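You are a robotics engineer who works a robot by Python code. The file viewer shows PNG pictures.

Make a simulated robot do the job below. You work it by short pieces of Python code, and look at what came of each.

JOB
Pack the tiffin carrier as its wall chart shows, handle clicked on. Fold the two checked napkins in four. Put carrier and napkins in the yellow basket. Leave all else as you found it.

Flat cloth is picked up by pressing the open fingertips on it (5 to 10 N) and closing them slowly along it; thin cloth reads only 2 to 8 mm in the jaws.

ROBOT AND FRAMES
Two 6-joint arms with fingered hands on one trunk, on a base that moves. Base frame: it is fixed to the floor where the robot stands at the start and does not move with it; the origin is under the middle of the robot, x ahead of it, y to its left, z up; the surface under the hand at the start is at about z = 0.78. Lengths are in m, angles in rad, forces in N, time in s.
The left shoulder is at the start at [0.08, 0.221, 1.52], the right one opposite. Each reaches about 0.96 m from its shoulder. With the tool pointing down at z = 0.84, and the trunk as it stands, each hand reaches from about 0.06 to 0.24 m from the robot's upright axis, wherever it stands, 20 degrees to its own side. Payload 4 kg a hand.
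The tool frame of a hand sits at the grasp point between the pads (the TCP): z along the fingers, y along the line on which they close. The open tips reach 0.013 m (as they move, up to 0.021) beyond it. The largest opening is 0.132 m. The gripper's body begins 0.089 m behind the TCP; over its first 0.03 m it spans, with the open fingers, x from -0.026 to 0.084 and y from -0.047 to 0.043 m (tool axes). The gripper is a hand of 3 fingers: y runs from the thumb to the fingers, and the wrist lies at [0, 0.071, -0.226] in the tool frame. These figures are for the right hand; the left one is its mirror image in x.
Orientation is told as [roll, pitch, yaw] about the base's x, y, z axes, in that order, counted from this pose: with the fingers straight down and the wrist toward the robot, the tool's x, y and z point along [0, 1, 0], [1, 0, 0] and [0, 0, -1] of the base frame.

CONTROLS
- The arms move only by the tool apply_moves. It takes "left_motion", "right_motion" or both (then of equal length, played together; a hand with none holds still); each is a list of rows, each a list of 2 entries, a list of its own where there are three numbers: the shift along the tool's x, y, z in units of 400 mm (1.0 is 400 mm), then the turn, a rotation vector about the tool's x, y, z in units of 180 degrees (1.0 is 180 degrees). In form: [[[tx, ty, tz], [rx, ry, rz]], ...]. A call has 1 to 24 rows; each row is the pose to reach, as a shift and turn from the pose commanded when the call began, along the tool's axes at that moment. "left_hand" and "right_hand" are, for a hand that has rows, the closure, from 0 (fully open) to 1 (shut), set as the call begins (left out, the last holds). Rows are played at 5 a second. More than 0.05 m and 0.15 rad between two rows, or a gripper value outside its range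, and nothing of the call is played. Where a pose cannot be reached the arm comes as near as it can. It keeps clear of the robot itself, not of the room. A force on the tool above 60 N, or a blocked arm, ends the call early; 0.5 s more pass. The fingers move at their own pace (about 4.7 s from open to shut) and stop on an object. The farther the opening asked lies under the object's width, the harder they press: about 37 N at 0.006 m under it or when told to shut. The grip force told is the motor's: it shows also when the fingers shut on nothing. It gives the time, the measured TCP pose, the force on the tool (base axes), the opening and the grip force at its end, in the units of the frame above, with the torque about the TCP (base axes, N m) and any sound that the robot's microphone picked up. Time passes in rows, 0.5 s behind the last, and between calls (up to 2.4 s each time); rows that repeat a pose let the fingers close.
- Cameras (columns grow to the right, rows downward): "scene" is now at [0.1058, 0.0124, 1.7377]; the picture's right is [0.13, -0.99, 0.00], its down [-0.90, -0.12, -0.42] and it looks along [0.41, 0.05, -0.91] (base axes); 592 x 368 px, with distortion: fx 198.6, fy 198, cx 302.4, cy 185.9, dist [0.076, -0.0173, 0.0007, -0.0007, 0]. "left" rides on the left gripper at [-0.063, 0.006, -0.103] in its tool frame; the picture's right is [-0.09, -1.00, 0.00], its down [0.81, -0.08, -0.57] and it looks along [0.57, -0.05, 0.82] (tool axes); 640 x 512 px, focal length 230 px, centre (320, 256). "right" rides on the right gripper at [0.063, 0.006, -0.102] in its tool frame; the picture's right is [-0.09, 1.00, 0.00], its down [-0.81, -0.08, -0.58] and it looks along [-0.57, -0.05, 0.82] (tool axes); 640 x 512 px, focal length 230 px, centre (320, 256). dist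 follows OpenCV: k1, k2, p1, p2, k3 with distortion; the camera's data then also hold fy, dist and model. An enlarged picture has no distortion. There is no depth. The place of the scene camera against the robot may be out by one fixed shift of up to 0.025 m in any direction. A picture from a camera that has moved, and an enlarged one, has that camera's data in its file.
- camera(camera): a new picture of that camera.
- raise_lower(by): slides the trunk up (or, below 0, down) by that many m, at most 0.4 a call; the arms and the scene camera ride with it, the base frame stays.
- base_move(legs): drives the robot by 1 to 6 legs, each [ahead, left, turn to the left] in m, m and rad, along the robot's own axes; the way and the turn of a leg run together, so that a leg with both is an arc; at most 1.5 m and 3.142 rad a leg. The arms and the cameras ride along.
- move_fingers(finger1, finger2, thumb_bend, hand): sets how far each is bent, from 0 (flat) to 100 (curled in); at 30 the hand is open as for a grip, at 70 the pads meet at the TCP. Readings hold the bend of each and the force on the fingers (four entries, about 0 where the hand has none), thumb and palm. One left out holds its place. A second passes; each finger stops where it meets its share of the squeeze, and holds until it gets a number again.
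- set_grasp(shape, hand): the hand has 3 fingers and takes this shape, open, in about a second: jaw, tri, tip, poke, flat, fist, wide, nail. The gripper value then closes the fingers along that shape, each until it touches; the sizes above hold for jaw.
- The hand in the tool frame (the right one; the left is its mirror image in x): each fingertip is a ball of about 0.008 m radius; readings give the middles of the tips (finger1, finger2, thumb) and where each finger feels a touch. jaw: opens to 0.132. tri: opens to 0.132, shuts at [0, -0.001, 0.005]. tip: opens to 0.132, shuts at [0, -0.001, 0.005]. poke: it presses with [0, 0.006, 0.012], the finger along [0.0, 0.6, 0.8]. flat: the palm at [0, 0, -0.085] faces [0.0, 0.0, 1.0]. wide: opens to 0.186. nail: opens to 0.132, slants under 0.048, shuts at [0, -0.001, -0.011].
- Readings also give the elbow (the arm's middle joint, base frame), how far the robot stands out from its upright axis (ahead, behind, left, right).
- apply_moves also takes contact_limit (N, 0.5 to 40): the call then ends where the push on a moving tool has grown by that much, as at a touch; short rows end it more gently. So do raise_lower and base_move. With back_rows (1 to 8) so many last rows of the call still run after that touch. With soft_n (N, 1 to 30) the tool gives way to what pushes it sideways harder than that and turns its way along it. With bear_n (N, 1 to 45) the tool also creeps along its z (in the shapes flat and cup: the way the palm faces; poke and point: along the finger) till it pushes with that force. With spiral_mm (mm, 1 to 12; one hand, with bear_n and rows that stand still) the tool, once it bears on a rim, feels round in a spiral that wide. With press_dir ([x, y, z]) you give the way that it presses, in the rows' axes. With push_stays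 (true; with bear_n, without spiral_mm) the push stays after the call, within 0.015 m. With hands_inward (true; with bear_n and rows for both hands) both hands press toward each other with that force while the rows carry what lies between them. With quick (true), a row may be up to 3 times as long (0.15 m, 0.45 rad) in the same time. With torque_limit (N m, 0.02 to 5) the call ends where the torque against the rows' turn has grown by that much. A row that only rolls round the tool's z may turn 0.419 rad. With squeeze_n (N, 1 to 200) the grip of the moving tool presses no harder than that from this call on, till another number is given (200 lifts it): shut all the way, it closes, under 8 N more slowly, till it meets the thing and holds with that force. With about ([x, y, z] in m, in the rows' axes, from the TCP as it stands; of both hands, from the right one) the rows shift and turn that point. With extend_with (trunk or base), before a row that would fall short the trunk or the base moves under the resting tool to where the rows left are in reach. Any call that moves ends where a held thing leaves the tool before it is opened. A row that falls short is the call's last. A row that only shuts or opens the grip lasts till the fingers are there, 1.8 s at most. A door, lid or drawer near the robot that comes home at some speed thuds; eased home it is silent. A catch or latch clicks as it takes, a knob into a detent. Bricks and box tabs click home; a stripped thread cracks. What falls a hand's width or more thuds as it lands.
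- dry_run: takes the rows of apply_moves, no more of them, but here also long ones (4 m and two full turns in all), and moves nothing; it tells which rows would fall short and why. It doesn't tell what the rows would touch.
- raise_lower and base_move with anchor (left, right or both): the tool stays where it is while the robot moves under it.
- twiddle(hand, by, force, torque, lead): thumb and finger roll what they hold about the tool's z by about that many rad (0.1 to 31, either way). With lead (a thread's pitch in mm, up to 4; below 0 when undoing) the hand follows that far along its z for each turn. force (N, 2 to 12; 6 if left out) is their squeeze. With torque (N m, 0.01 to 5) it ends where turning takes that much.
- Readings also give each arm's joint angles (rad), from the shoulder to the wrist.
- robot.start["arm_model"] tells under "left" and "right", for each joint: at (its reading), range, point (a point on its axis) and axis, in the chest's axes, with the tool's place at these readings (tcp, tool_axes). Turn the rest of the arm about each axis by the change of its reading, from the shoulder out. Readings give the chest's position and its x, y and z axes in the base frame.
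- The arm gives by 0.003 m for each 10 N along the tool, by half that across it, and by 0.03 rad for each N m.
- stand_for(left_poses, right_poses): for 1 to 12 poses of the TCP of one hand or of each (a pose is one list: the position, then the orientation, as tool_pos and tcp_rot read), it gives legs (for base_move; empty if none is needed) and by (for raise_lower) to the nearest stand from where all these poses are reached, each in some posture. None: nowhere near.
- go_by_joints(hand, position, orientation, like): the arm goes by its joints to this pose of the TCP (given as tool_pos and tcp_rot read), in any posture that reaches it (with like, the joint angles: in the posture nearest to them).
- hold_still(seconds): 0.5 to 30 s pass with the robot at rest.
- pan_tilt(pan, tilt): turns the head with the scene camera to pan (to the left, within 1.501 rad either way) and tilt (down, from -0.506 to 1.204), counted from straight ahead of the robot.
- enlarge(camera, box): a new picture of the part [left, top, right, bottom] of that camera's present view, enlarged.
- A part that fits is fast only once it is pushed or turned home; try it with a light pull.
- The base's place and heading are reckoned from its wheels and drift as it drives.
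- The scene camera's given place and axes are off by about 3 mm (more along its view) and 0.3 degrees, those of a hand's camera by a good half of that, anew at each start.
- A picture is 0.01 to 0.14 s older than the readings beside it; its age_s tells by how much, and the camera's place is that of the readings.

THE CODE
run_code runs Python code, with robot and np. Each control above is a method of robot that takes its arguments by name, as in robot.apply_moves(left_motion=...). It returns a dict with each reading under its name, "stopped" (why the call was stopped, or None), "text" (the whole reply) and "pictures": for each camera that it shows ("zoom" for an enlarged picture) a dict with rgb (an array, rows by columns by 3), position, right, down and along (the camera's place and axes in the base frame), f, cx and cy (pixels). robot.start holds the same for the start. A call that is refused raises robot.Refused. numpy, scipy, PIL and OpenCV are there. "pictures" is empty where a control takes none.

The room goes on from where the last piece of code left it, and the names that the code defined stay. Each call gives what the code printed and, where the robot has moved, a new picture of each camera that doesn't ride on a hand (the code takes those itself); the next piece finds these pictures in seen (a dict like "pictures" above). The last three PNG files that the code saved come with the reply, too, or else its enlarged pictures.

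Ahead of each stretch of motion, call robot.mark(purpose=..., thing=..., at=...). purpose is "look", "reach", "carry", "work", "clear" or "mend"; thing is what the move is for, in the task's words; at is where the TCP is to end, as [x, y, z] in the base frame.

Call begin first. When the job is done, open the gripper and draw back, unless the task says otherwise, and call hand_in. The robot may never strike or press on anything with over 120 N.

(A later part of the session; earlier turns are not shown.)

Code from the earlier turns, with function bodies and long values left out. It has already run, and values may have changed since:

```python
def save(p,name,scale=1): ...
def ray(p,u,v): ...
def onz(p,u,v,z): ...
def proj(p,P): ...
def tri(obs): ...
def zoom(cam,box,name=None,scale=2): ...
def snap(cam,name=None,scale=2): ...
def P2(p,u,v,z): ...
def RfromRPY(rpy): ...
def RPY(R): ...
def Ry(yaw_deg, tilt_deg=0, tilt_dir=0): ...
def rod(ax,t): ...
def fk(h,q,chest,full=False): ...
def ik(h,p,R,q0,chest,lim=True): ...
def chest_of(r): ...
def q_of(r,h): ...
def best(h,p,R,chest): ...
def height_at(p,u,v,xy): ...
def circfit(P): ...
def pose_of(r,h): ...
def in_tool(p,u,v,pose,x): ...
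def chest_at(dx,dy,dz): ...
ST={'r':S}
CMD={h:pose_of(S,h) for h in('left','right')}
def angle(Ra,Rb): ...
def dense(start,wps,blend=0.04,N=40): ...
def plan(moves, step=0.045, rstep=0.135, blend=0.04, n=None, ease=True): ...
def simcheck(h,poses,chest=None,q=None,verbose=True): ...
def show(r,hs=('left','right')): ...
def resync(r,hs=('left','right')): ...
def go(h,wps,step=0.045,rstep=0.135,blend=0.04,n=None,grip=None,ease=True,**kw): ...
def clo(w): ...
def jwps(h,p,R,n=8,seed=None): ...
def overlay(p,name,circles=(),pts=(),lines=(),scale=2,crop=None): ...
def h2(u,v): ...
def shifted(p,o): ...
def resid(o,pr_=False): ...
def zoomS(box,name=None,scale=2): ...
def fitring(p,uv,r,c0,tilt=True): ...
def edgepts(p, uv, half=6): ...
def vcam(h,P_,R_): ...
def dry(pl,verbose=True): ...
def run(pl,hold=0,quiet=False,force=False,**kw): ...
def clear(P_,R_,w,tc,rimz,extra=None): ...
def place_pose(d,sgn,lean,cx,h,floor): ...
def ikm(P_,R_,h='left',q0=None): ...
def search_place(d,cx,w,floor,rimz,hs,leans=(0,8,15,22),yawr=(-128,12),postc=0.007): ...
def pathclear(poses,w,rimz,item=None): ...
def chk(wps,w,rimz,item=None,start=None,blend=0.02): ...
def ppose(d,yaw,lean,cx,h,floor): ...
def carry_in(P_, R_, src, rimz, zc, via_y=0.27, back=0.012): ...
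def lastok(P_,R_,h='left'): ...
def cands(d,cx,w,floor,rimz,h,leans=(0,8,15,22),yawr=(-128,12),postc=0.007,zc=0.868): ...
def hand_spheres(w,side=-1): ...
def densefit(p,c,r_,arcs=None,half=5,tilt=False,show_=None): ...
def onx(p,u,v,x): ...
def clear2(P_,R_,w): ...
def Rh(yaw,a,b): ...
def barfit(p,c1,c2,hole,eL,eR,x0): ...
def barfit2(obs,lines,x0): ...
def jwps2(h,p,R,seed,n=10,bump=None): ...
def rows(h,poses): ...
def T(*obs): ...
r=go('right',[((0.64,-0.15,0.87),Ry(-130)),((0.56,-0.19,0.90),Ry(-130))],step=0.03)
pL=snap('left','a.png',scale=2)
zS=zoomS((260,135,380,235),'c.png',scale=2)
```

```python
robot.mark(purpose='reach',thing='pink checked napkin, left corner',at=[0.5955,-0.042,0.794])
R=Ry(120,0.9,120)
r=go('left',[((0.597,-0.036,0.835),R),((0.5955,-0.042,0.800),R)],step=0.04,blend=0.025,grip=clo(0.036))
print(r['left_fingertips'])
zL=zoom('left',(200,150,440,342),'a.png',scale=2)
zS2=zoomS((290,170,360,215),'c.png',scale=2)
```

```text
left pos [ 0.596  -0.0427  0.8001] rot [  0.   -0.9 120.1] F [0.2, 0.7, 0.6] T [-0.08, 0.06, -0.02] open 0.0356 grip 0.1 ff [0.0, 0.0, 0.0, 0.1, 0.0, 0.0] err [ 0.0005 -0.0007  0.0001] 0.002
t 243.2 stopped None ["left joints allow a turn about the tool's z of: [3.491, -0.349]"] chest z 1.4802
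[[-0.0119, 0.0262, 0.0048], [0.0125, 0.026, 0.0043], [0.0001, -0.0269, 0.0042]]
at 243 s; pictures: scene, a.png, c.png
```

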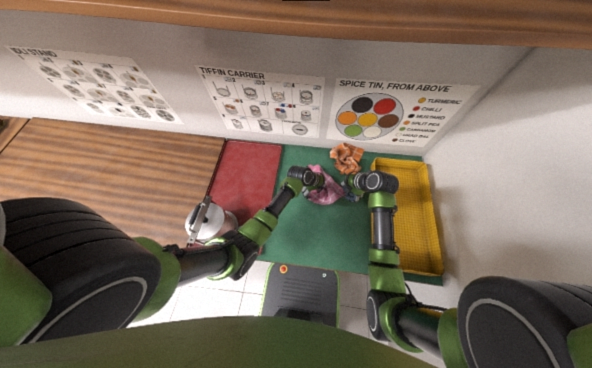

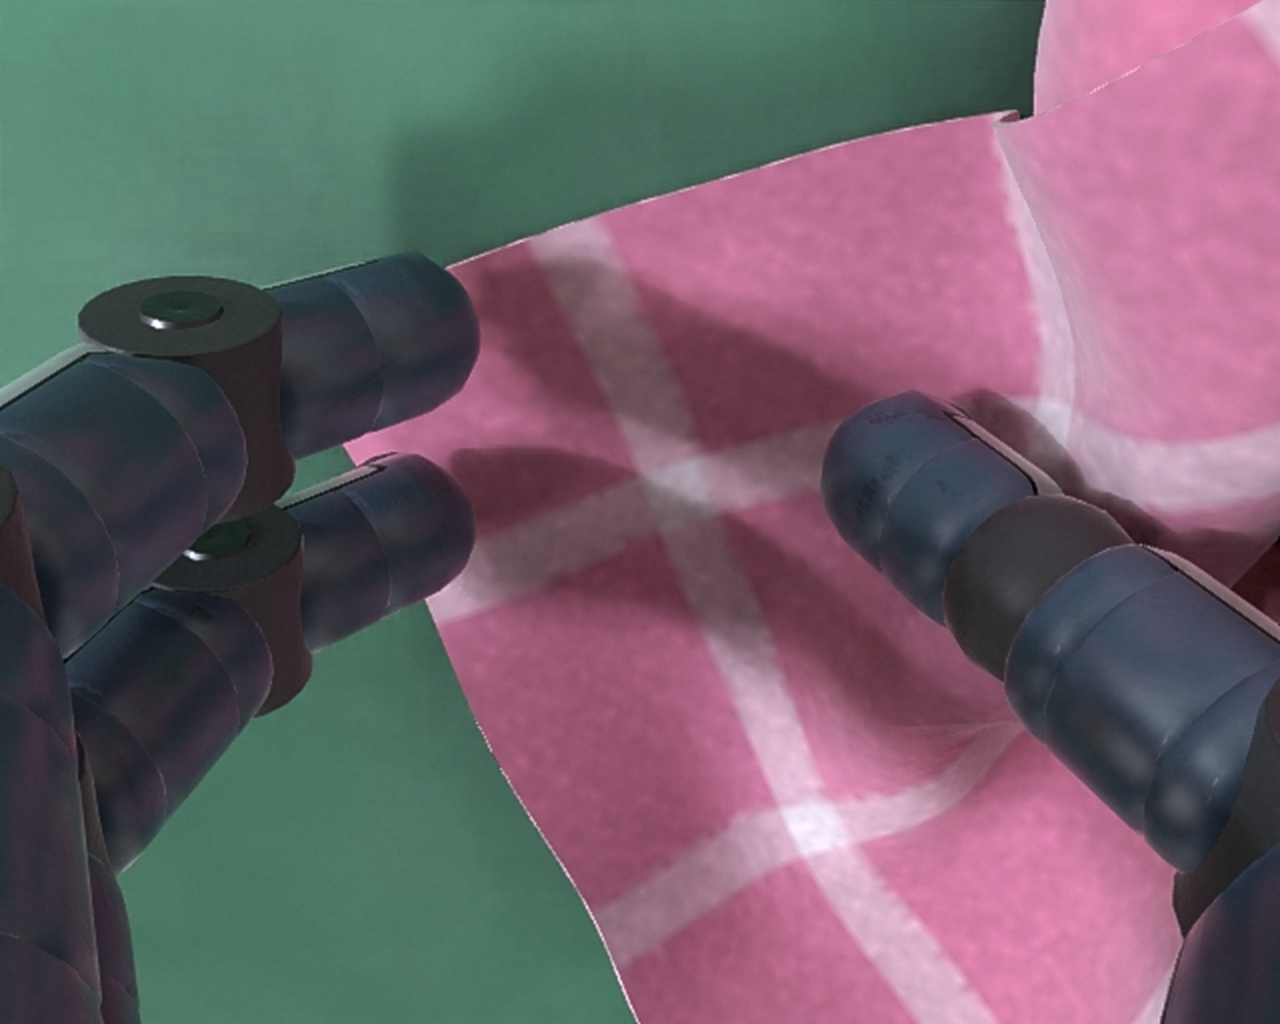

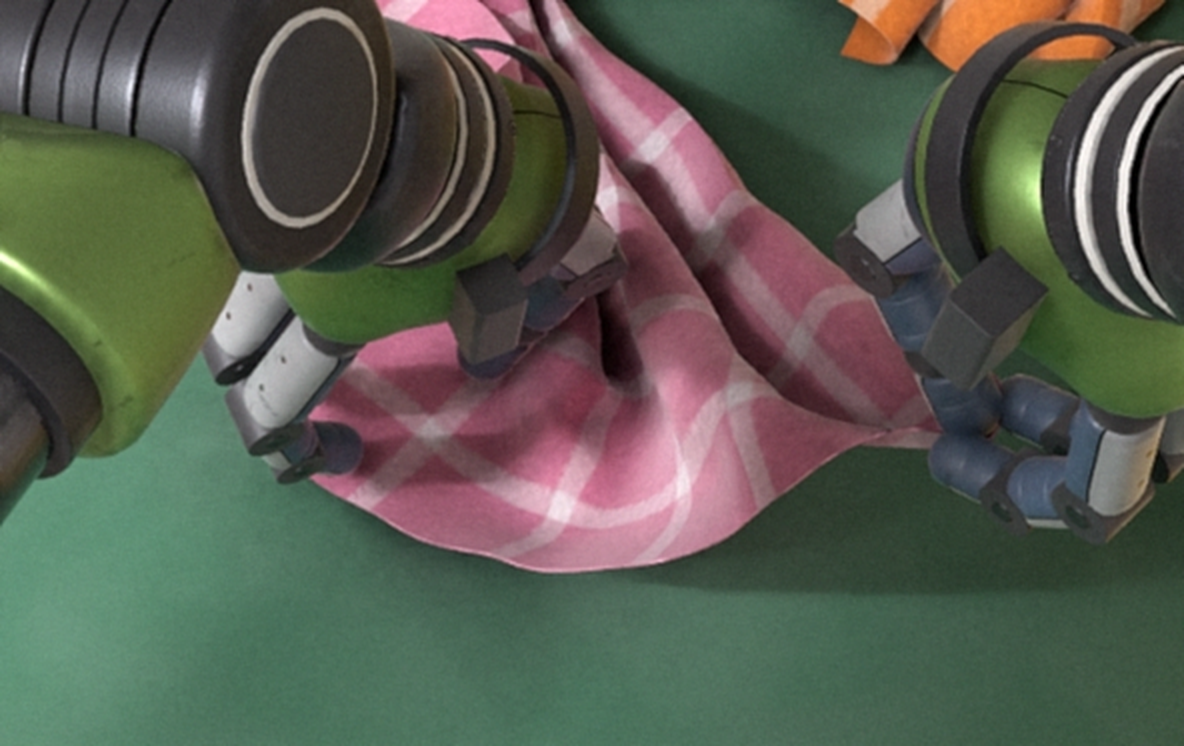

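```python
def cop(r,h,r0):
    F=np.array(r[h+'_force'])-np.array(r0[h+'_force']);Tq=np.array(r[h+'_torque'])-np.array(r0[h+'_torque'])
    rz=-0.013;ry=(Tq[0]+rz*F[1])/F[2];rx=(rz*F[0]-Tq[1])/F[2]
    R=pose_of(r,h)[1];v=np.array([rx,ry,0]);return (R.T@v)[:2].round(4),F.round(1)
r0=ST['r']
robot.mark(purpose='reach',thing='pinch the pink napkin left corner',at=[0.5955,-0.042,0.794])
r=run({'left':[(np.array([0.5955,-0.042,0.795]),Ry(120,0.9,120))]},hold=3,bear_n=8)
print(cop(r,'left',r0))
```

```text
left pos [ 0.5961 -0.0432  0.7946] rot [  0.   -0.7 120.2] F [-2.3, 2.0, 9.8] T [-0.19, 0.18, 0.0] open 0.0372 grip 0.0 ff [0.0, 0.0, 0.0, 0.0, 3.2, 0.1] err [ 0.0006 -0.0012 -0.0004] 0.005
t 244.7 stopped None ["left joints allow a turn about the tool's z of: [3.491, -0.349]"] chest z 1.4802
(array([ 0.0152, -0.0071]), array([-2.5,  1.3,  9.2]))
at 245 s; pictures: scene
```

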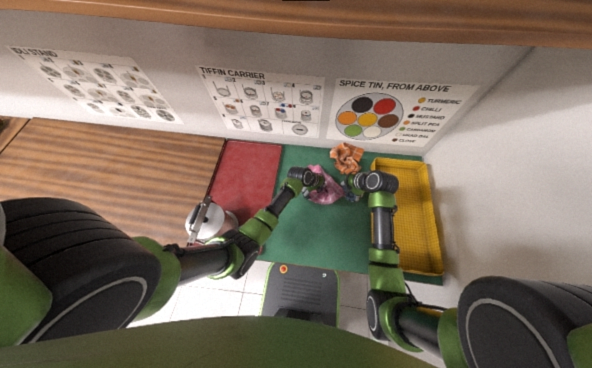

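```python
p0=CMD['left'][0].copy()
r=run({'left':[(p0,Ry(120,1.5,120))]},hold=4,bear_n=8,left_hand=1.0,squeeze_n=20)
print(r['left_fingertips'])
zL=zoom('left',(200,150,440,342),'a.png',scale=2)
zS2=zoomS((290,170,360,215),'c.png',scale=2)
```

```text
left pos [ 0.5983 -0.0447  0.7962] rot [ -0.2  -1.  119.9] F [2.4, -3.0, 8.0] T [-0.33, -0.1, 0.02] open 0.0031 grip 0.1 ff [0.1, 0.0, 0.0, 0.0, 7.7, 0.0] err [ 0.0022 -0.0015  0.0016] 0.009
t 246.3 stopped None ["left joints allow a turn about the tool's z of: [3.491, -0.349]"] chest z 1.4802
[[-0.0117, 0.0046, 0.006], [0.0128, 0.0062, 0.0057], [0.0001, -0.0174, 0.0041]]
at 248 s; pictures: scene, a.png, c.png
```

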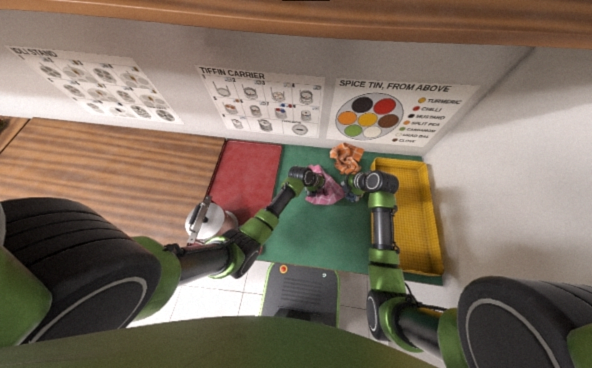

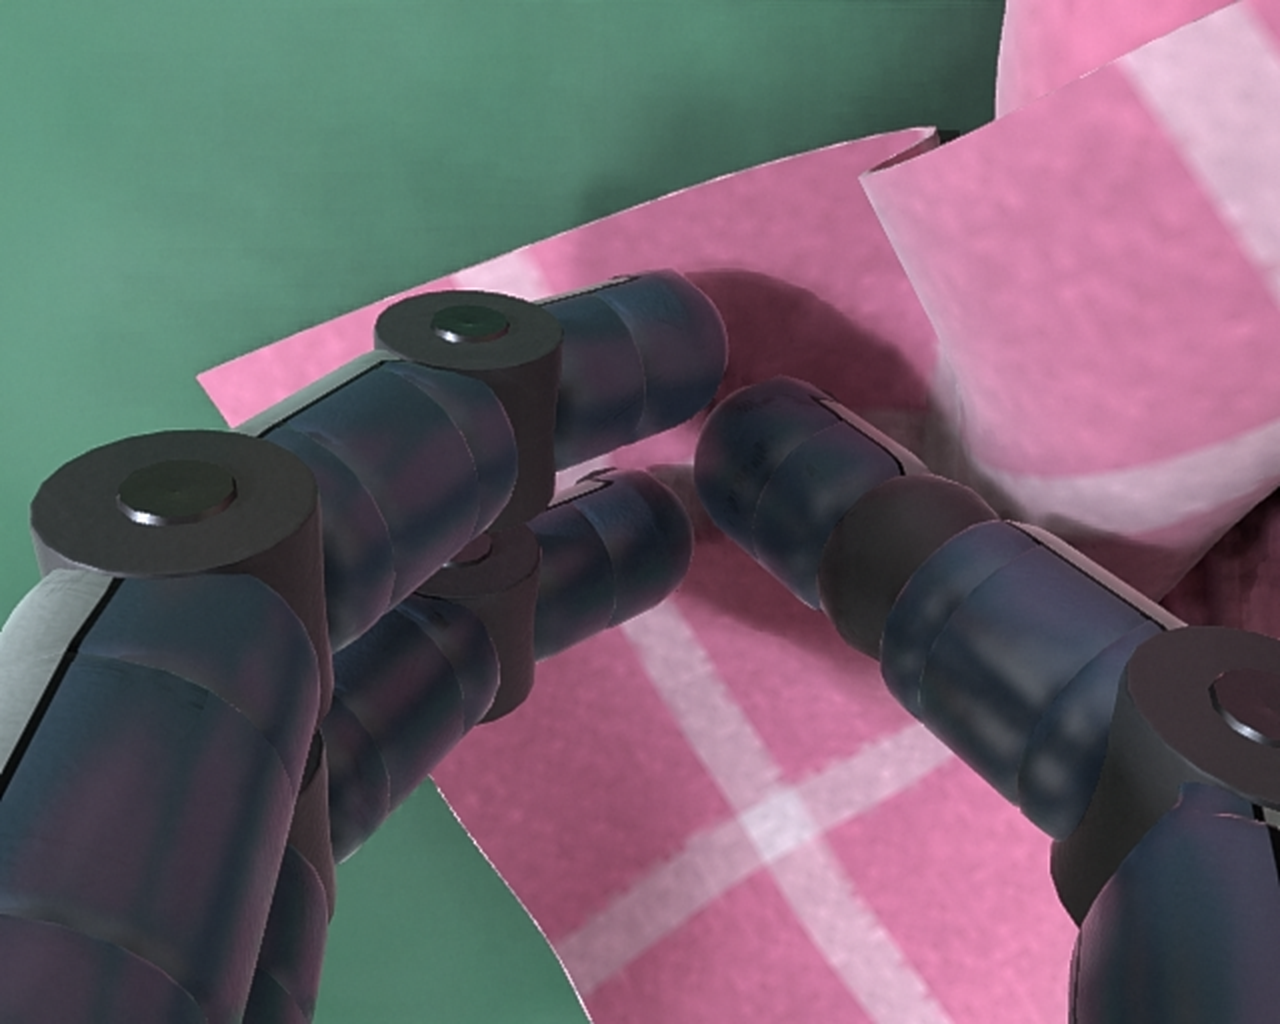

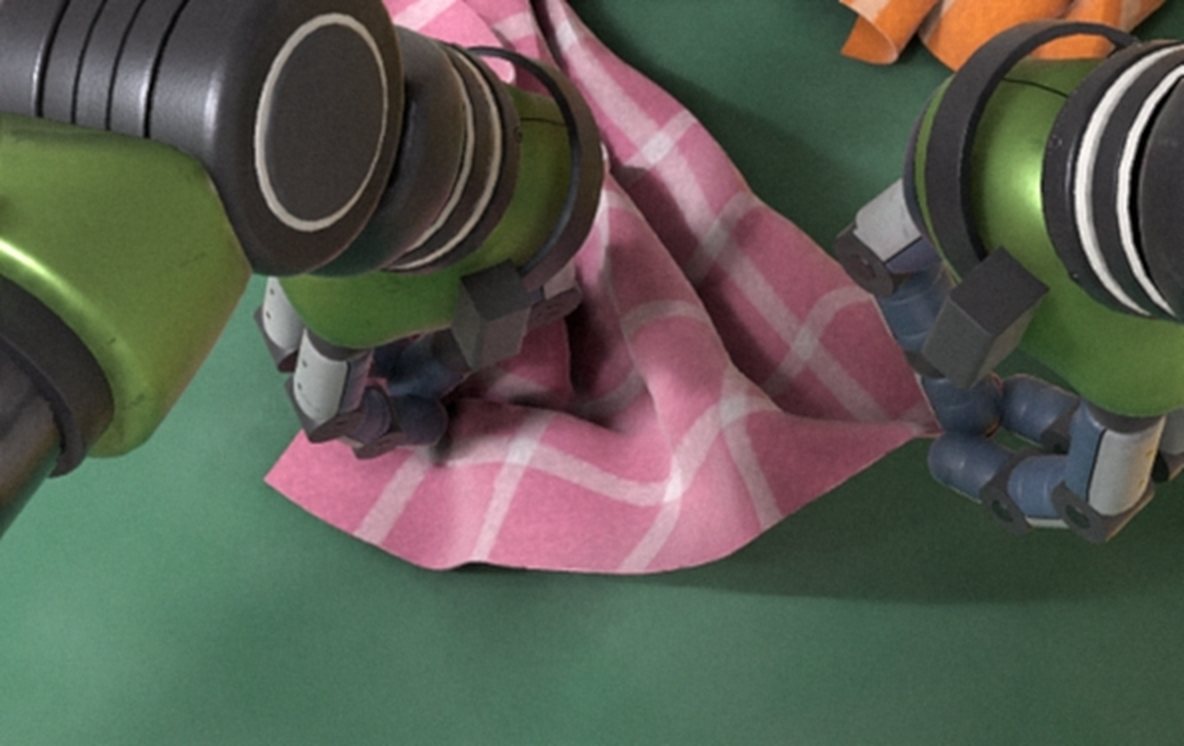

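```python
print(T((zL,197,375),(zS2,265,480)),P2(zL,197,375,0.782))
for uv in [(500,255),(930,128),(550,950),(432,778),(780,825),(862,178),(950,400)]: print(uv,P2(zL,*uv,0.782).round(4))
print(T((zL,553,950),(zS2,480,562)))
pR=snap('right','b.png',scale=2)
zR=zoom('right',(100,190,330,330),'a.png',scale=2)
print(ST['r']['text'])
```

```text
(array([ 0.5688, -0.0045,  0.7732]), [0.0014, 0.0014]) [ 0.5745 -0.0036  0.782 ]
(500, 255) [ 0.6044 -0.0227  0.782 ]
(930, 128) [ 0.6382 -0.0488  0.782 ]
(550, 950) [ 0.517  -0.0852  0.782 ]
(432, 778) [ 0.5376 -0.0532  0.782 ]
(780, 825) [ 0.558  -0.0959  0.782 ]
(862, 178) [ 0.6311 -0.0468  0.782 ]
(950, 400) [ 0.6187 -0.0699  0.782 ]
(array([ 0.5409, -0.0713,  0.803 ]), [0.0007, 0.0007])
time_s: 246.3
left_tool_pos: [0.5983, -0.0447, 0.7962]
left_tcp_rot: [-0.004, -0.018, 2.093]
left_force: [2.4, -3.0, 8.0]
left_mean force: [1.33, -3.17, 7.87]
left_torque: [-0.33, -0.1, 0.02]
left_opening: 0.0031
left_grasp_force: 0.1
left_shape: jaw
left_bend: [71.0, 70.0, 66.0]
left_finger forces: [0.1, 0.0, 0.0, 0.0, 7.7, 0.0]
left_fingertips: [[-0.0117, 0.0046, 0.006], [0.0128, 0.0062, 0.0057], [0.0001, -0.0174, 0.0041]]
left_touch: [-, -, [0.0014, -0.0196, 0.0153]]
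left_joint angles: [-0.421, 0.105, 0.0, 1.319, 0.487, -0.902, 2.307]
left_elbow: [0.259, 0.149, 1.111]
right_tool_pos: [0.5604, -0.1914, 0.9011]
right_tcp_rot: [-0.002, 0.0, -2.266]
right_force: [-0.3, 0.2, 0.0]
right_mean force: [-0.27, 0.41, 0.02]
right_torque: [-0.03, -0.06, 0.0]
right_opening: 0.0062
right_grasp_force: 20.0
right_shape: jaw
right_bend: [72.0, 73.0, 80.0]
right_finger forces: [0.0, 0.1, 0.0, 0.1, 0.0, 0.0]
right_fingertips: [[0.0114, 0.0035, 0.0033], [-0.0125, 0.0037, 0.0023], [0.0003, -0.0054, 0.0007]]
right_joint angles: [-0.049, -0.15, 0.0, 1.899, 0.518, -1.274, 2.283]
right_elbow: [0.171, -0.262, 1.104]
left joints allow a turn about the tool's z of: [3.491, -0.349]
trunk travel left (down, up): [-0.733, 0.107]
robot x, y, heading: [0.1058, -0.0437, 0.0]
stands out: [0.57, 0.29, 0.31, 0.3]
chest position: [0.111, -0.0417, 1.4802]
chest axes: [[1.0, 0.0004, -0.0013], [-0.0004, 1.0, 0.0007], [0.0013, -0.0007, 1.0]]
head pan, tilt: [0.131, 1.136]
at 248 s; pictures: b.png, a.png
```

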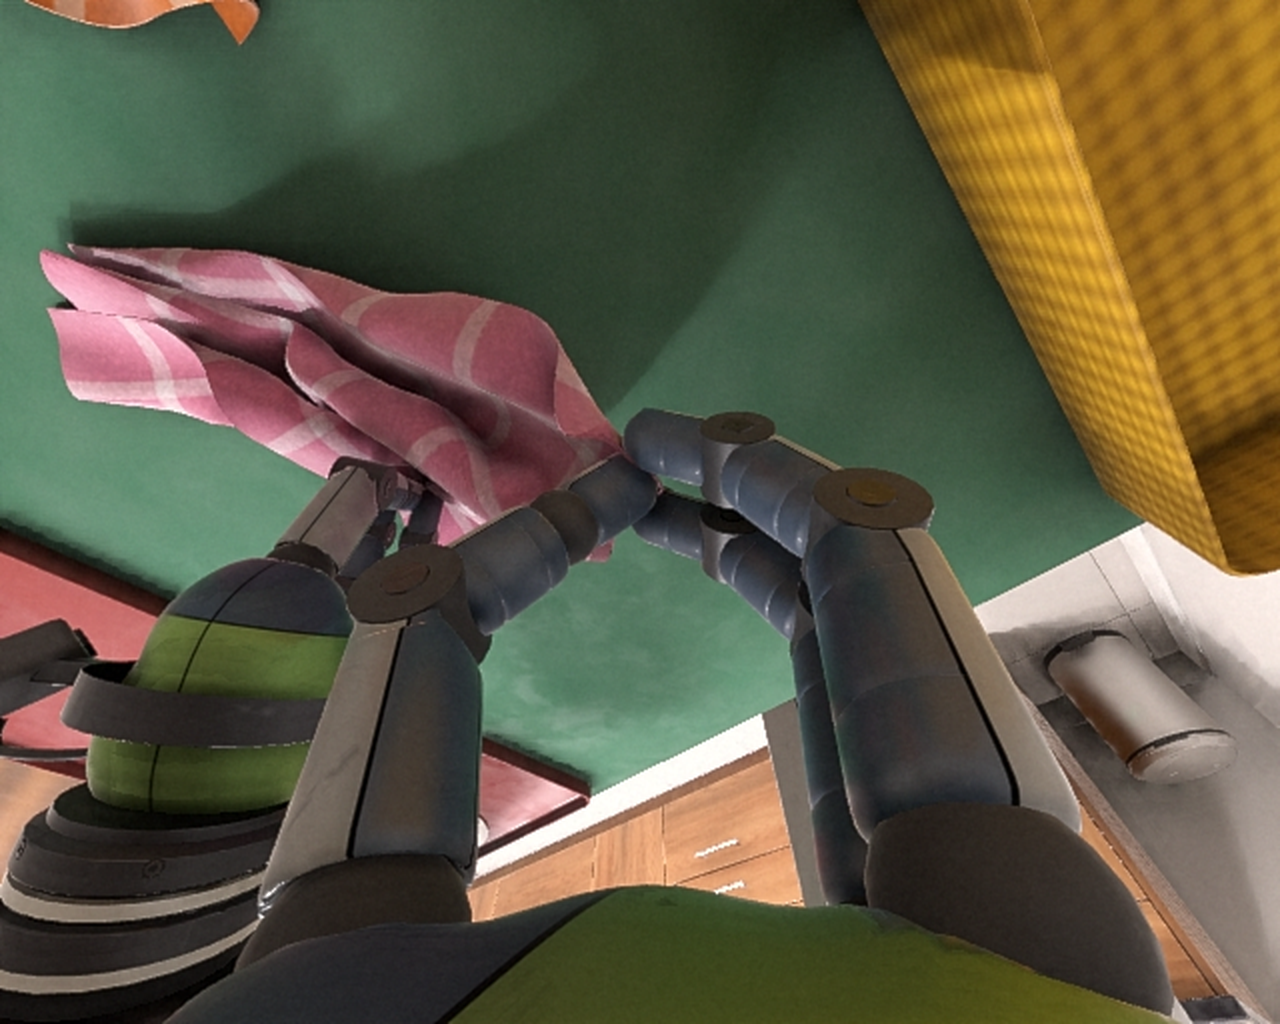

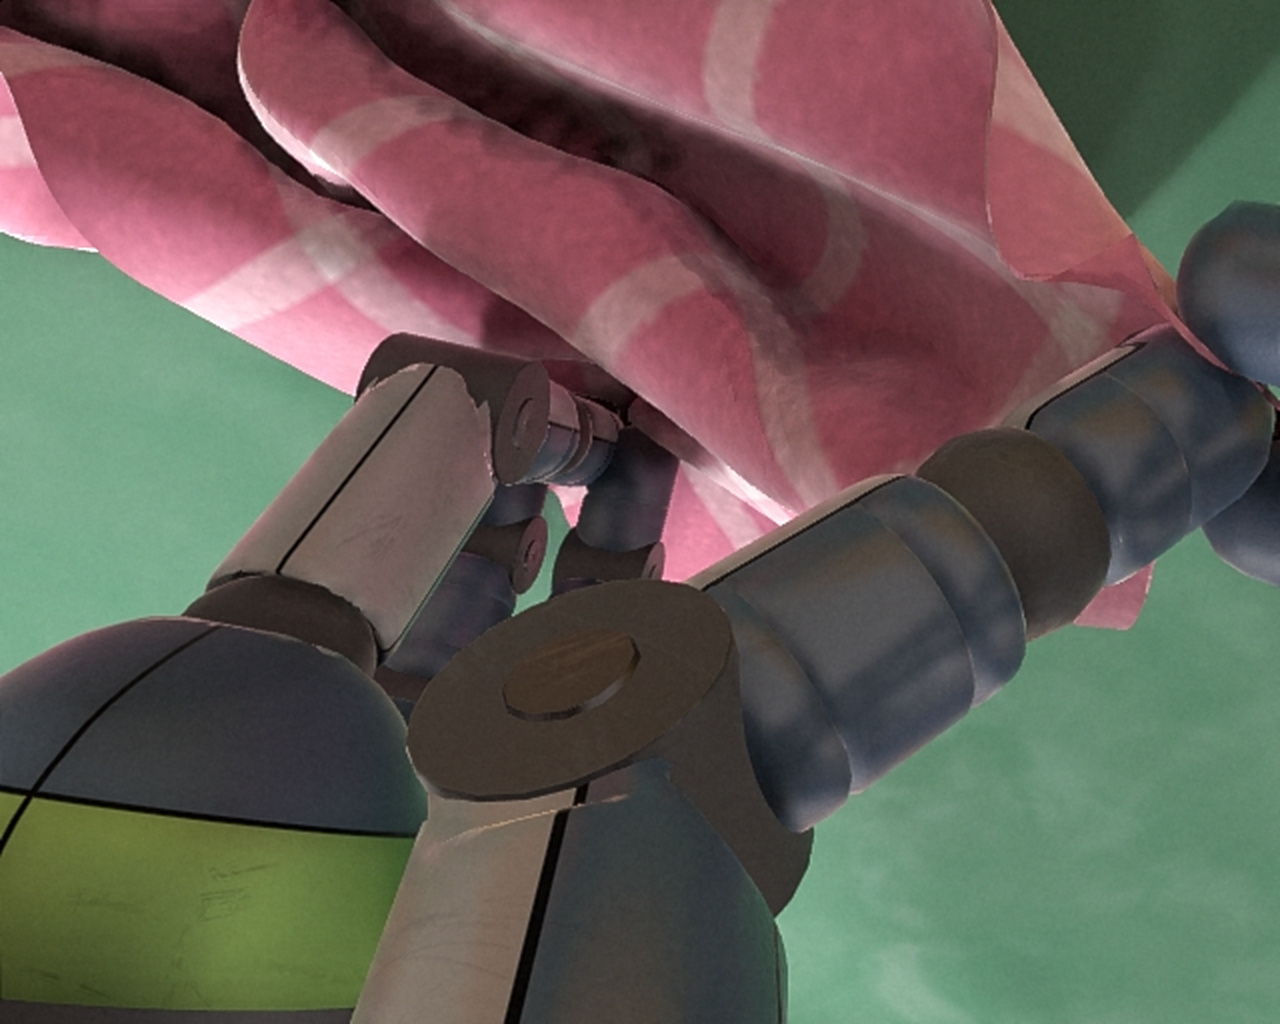

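```python
robot.mark(purpose='mend',thing='pinch the pink napkin left corner again',at=[0.599,-0.054,0.795])
r=go('left',[((0.5985,-0.047,0.802),Ry(122)),((0.599,-0.054,0.802),Ry(128))],step=0.01,blend=0.003)
r=robot.move_fingers(finger1=52,finger2=52,thumb_bend=68,hand='left');ST['r']=r;r0=r
print(r['left_fingertips'],r['left_bend'])
zL=zoom('left',(200,150,440,342),'a.png',scale=2)
def tipsw(r,h):
    p,R=pose_of(r,h);return [p+R@np.array(t) for t in r[h+'_fingertips']]
tw=tipsw(r,'left');print(np.round(tw,4))
overlay(zL,'a.png',pts=[np.r_[t[:2],0.781] for t in tw])
```

```text
left pos [ 0.5967 -0.052   0.7974] rot [ -0.1  -0.7 128.1] F [0.0, 1.2, 0.6] T [-0.17, 0.06, -0.03] open 0.0 grip 20.0 ff [0.0, 0.0, 0.1, 0.0, 0.1, 0.1] err [-0.0023  0.002  -0.0046] 0.012
t 248.8 stopped None ["left joints allow a turn about the tool's z of: [3.491, -0.175]"] chest z 1.4802
[[-0.0116, 0.0278, 0.0063], [0.0118, 0.0267, 0.0064], [0.0001, -0.0121, 0.0037]] [58.0, 58.0, 68.0]
[[ 0.5887 -0.0228  0.7914]
 [ 0.5709 -0.0381  0.7912]
 [ 0.604  -0.0615  0.7935]]
at 250 s; pictures: scene, a.png
```

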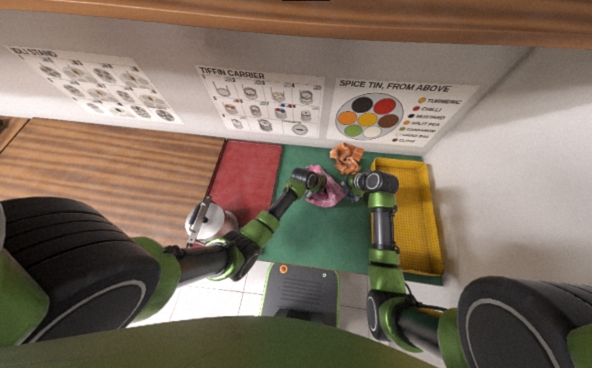

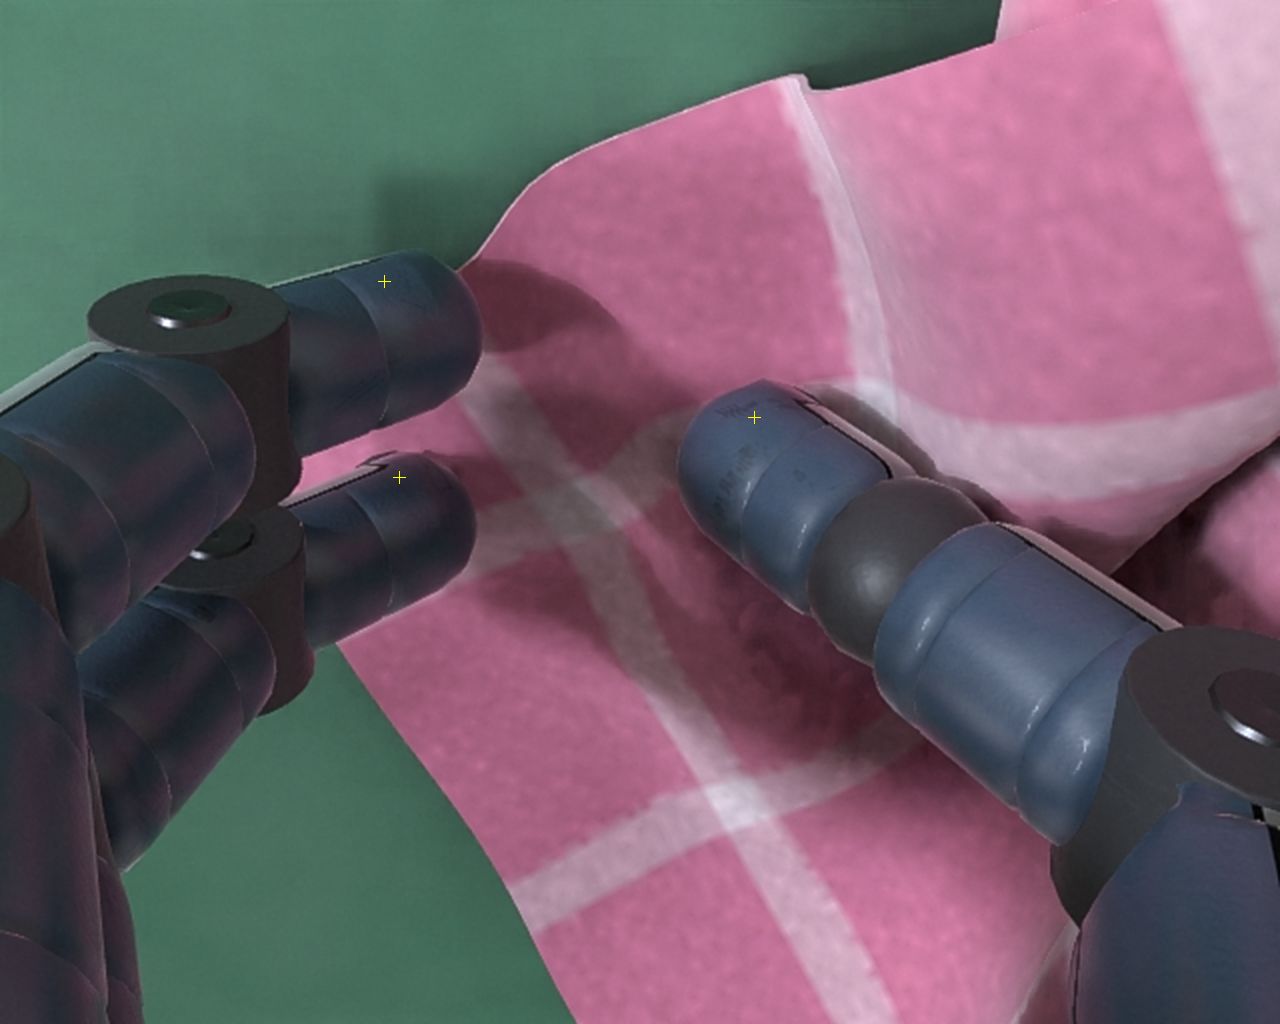

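```python
z=robot.camera(camera='left');print([k for k in z.keys()])
r=robot.hold_still(seconds=0.5);resync(r,['left']);r0=r
print(r['left_fingertips'],r['left_bend']);show(r,['left'])
zL=zoom('left',(170,150,410,342),'a.png',scale=2)
tw=tipsw(r,'left');print(np.round(tw,4))
overlay(zL,'a.png',pts=[np.r_[t[:2],0.781] for t in tw])
zS2=zoomS((290,170,360,215),'c.png',scale=2)
```

```text
['stopped', 'text', 'taken', 'pictures']
[[-0.0122, 0.0366, 0.0058], [0.0118, 0.037, 0.0057], [0.0001, -0.0121, 0.0037]] [52.0, 52.0, 68.0]
left pos [ 0.5967 -0.0519  0.7973] rot [ -0.1  -0.7 128. ] F [-0.2, 1.1, 0.3] T [-0.17, 0.02, -0.02] open 0.0356 grip 0.1 ff [0.1, 0.0, 0.0, 0.1, 0.1, 0.0] err [0. 0. 0.] 0.000
t 250.7 stopped None [] chest z 1.4802
[[ 0.5837 -0.0155  0.792 ]
 [ 0.5646 -0.0299  0.792 ]
 [ 0.604  -0.0615  0.7935]]
at 251 s; pictures: scene, a.png, c.png
```

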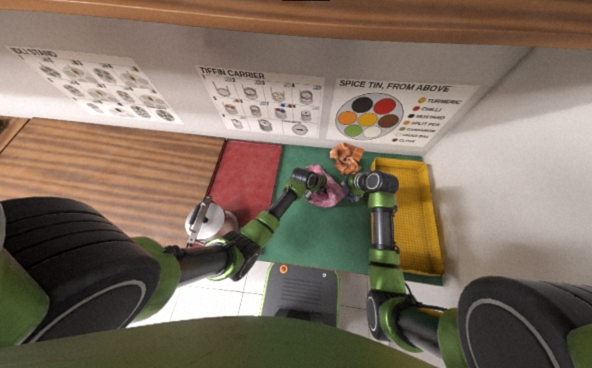

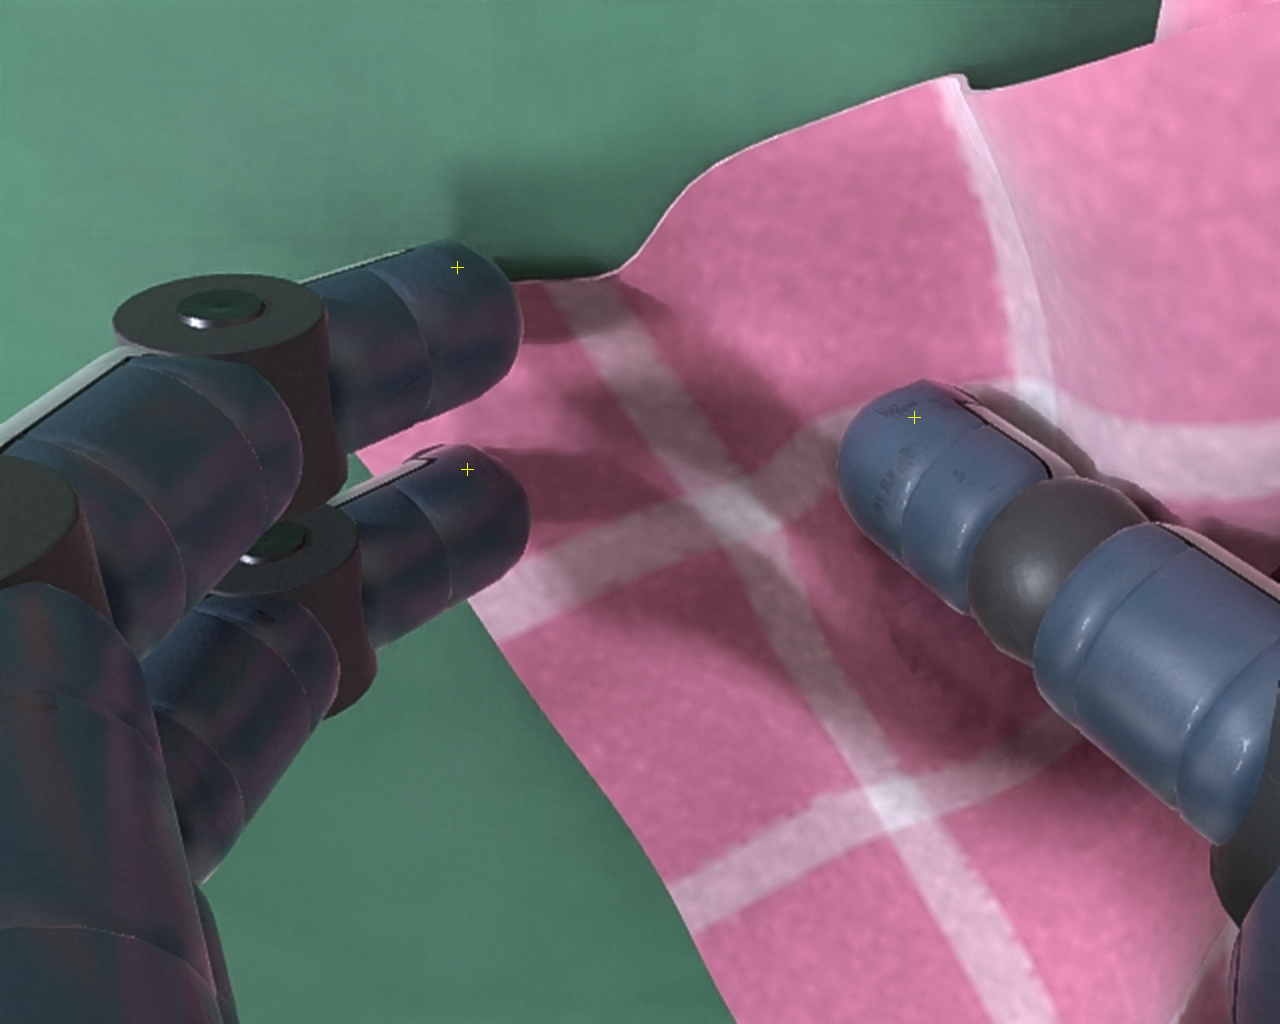

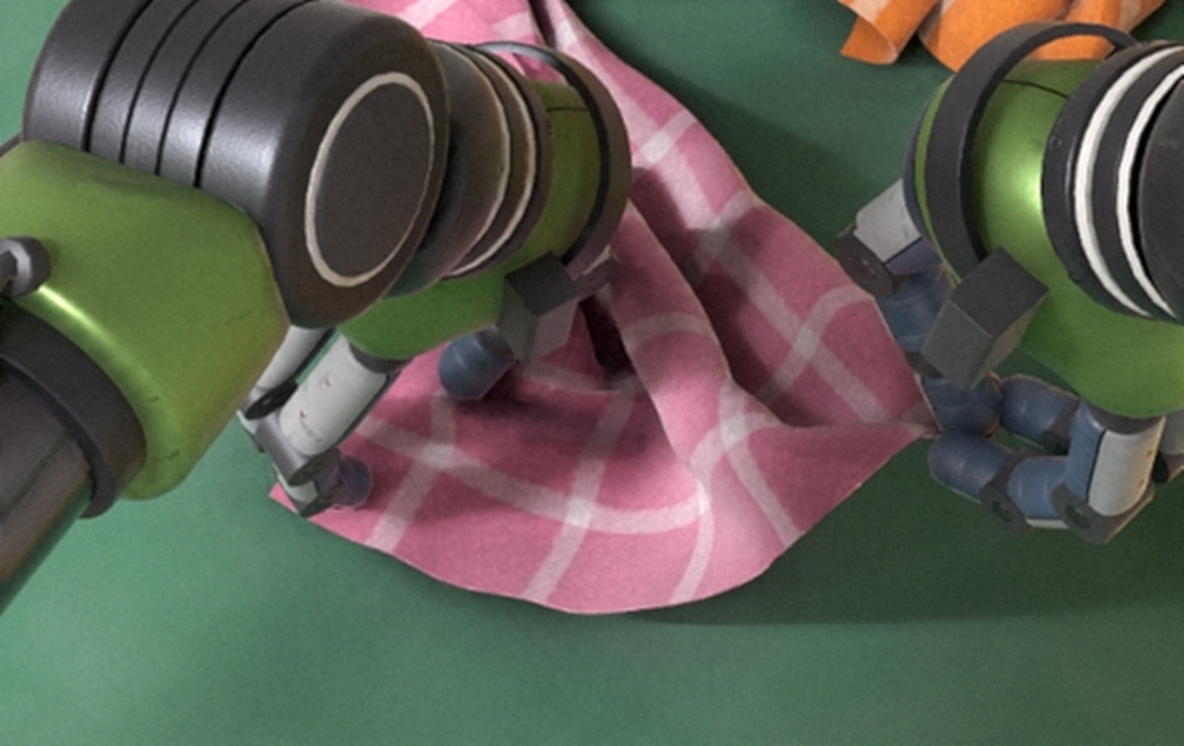

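```python
p0=CMD['left'][0].copy()
r=run({'left':[(p0+[-0.001,-0.004,0],Ry(128,1.8,128)),(p0+[-0.001,-0.004,-0.002],Ry(128,1.8,128))]},hold=3,bear_n=8)
print(cop(r,'left',r0),r['left_fingertips'],r.get('left_touch'))
zL=zoom('left',(170,150,410,342),'a.png',scale=2)
```

```text
left pos [ 0.5973 -0.0557  0.7943] rot [  0.2  -1.5 128.1] F [2.0, 3.0, 6.8] T [-0.17, -0.1, 0.03] open 0.0346 grip 0.2 ff [0.1, 0.0, 0.1, 0.1, 0.0, 0.1] err [ 0.0016  0.0002 -0.001 ] 0.007
t 252.1 stopped None ["left joints allow a turn about the tool's z of: [3.316, -0.175]"] chest z 1.4801
(array([-0.0087, -0.0117]), array([2.2, 1.9, 6.5])) [[-0.0116, 0.0386, 0.0047], [0.0121, 0.038, 0.0055], [0.0001, -0.0099, 0.0034]] None
at 252 s; pictures: scene, a.png
```

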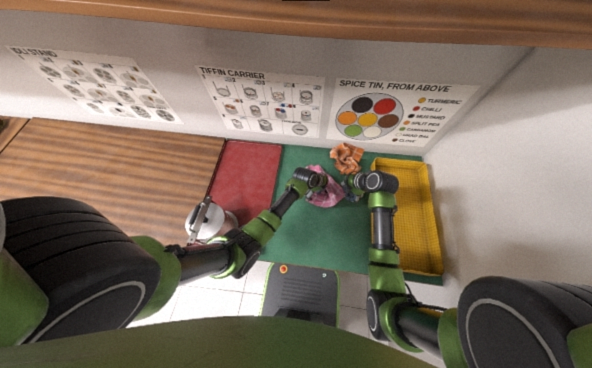

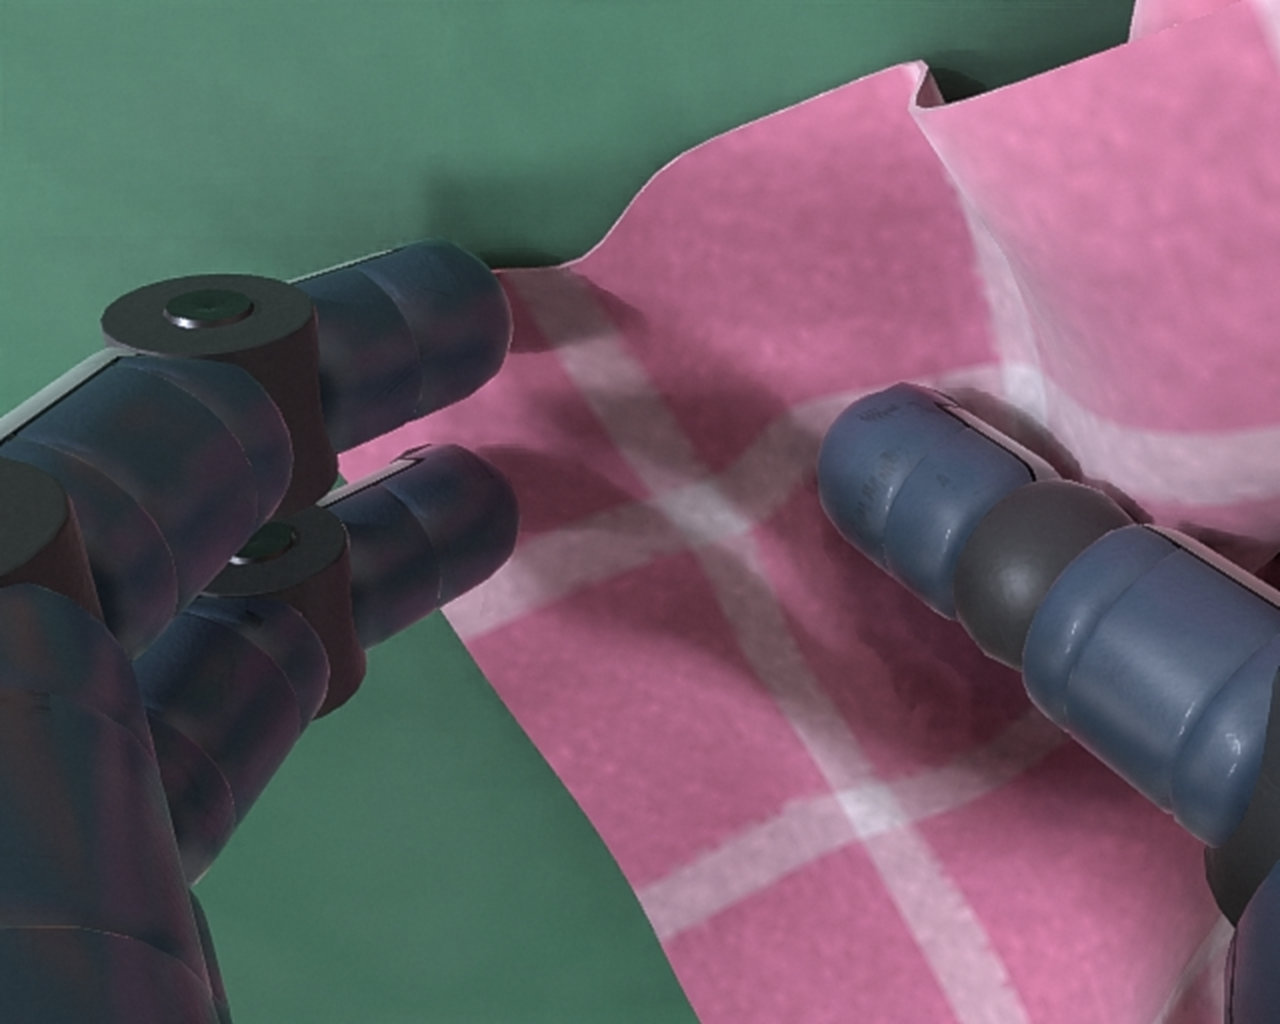

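```python
r=robot.move_fingers(finger1=62,finger2=62,hand='left');ST['r']=r
show(r,['left']);print(cop(r,'left',r0),r['left_fingertips'],r['left_bend'],r.get('left_touch'));print(np.round(tipsw(r,'left'),4))
zL=zoom('left',(170,150,410,342),'a.png',scale=2)
```

```text
left pos [ 0.5961 -0.0547  0.7951] rot [  0.3  -1.9 128. ] F [-1.5, 5.8, 11.4] T [0.03, 0.11, -0.03] open 0.0205 grip 0.0 ff [0.1, 0.0, 0.1, 0.0, 0.0, 0.0] err [-0.0012  0.001   0.0008] 0.008
t 252.9 stopped None [] chest z 1.4803
(array([-0.0025,  0.0139]), array([-1.3,  4.7, 11.1])) [[-0.0122, 0.0226, 0.0058], [0.0121, 0.0302, 0.0061], [-0.0006, -0.0113, 0.0037]] [61.0, 56.0, 68.0] None
[[ 0.5917 -0.0293  0.79  ]
 [ 0.5678 -0.0382  0.7901]
 [ 0.6034 -0.0631  0.791 ]]
at 253 s; pictures: scene, a.png
```

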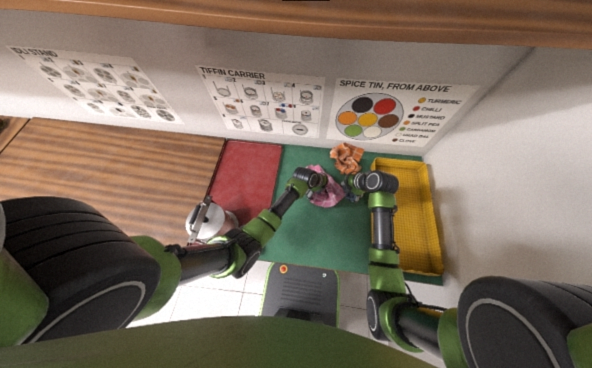

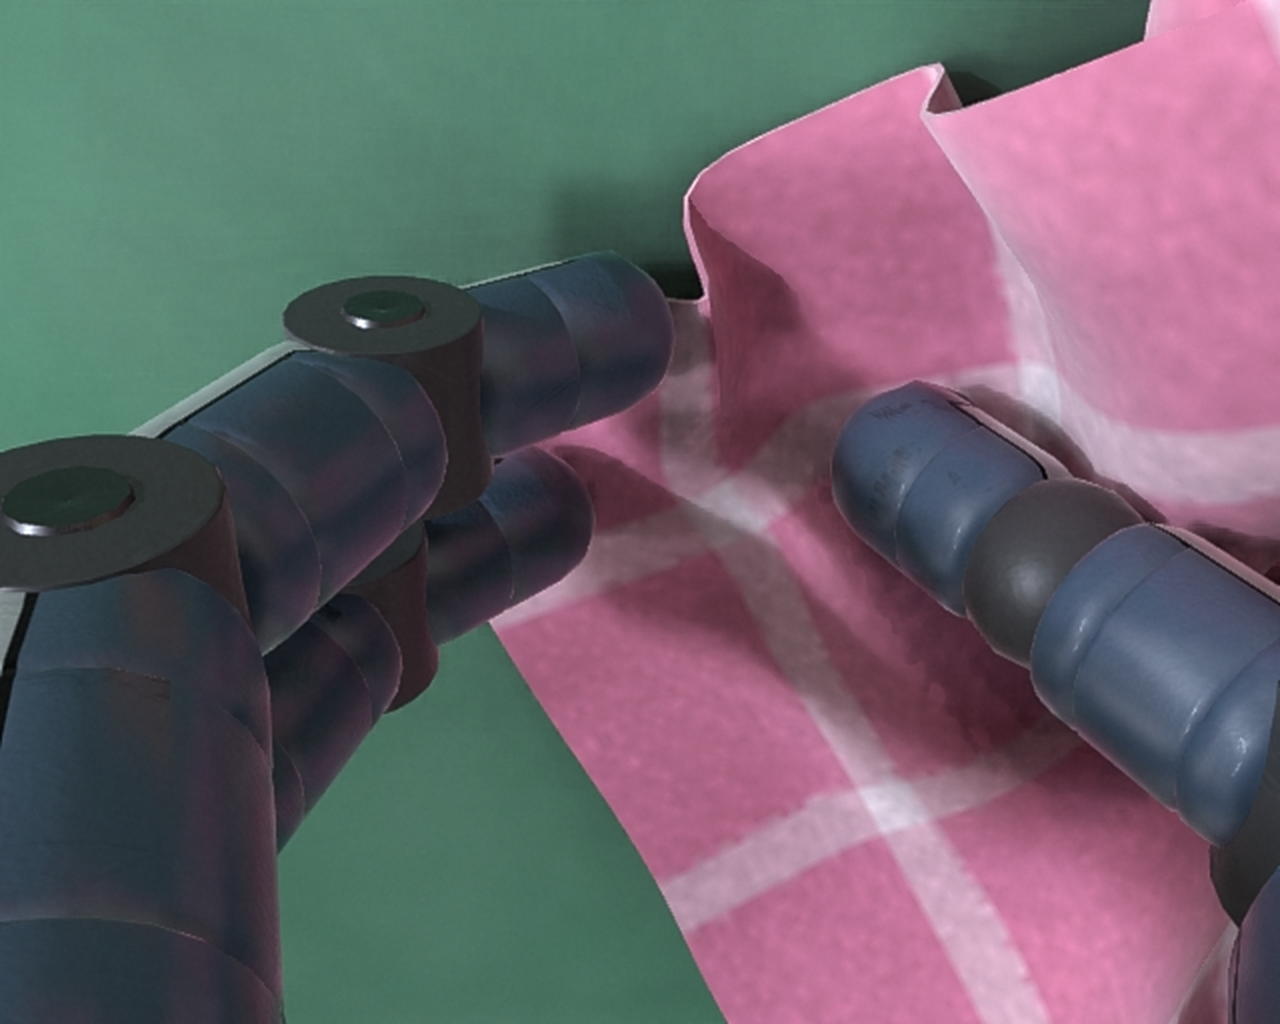

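```python
r=robot.move_fingers(finger1=74,finger2=76,hand='left');ST['r']=r
show(r,['left']);print(cop(r,'left',r0),r['left_fingertips'],r['left_bend'],r.get('left_touch'));print(np.round(tipsw(r,'left'),4))
zL=zoom('left',(200,150,440,342),'a.png',scale=2)
```

```text
left pos [ 0.5973 -0.056   0.7941] rot [  0.2  -1.5 128.1] F [0.5, 2.9, 7.6] T [-0.1, -0.11, 0.04] open 0.0021 grip 0.1 ff [0.1, 0.1, 0.0, 0.1, 0.1, 0.1] err [ 0.     -0.0003 -0.0002] 0.000
t 253.9 stopped None [] chest z 1.4802
(array([-0.017 , -0.0052]), array([0.7, 1.8, 7.3])) [[-0.0128, 0.0028, 0.0017], [0.0126, 0.003, 0.0002], [0.0001, -0.0101, 0.0029]] [73.0, 73.0, 68.0] None
[[ 0.6056 -0.0459  0.7924]
 [ 0.5855 -0.0614  0.794 ]
 [ 0.6034 -0.064   0.7909]]
at 254 s; pictures: scene, a.png
```

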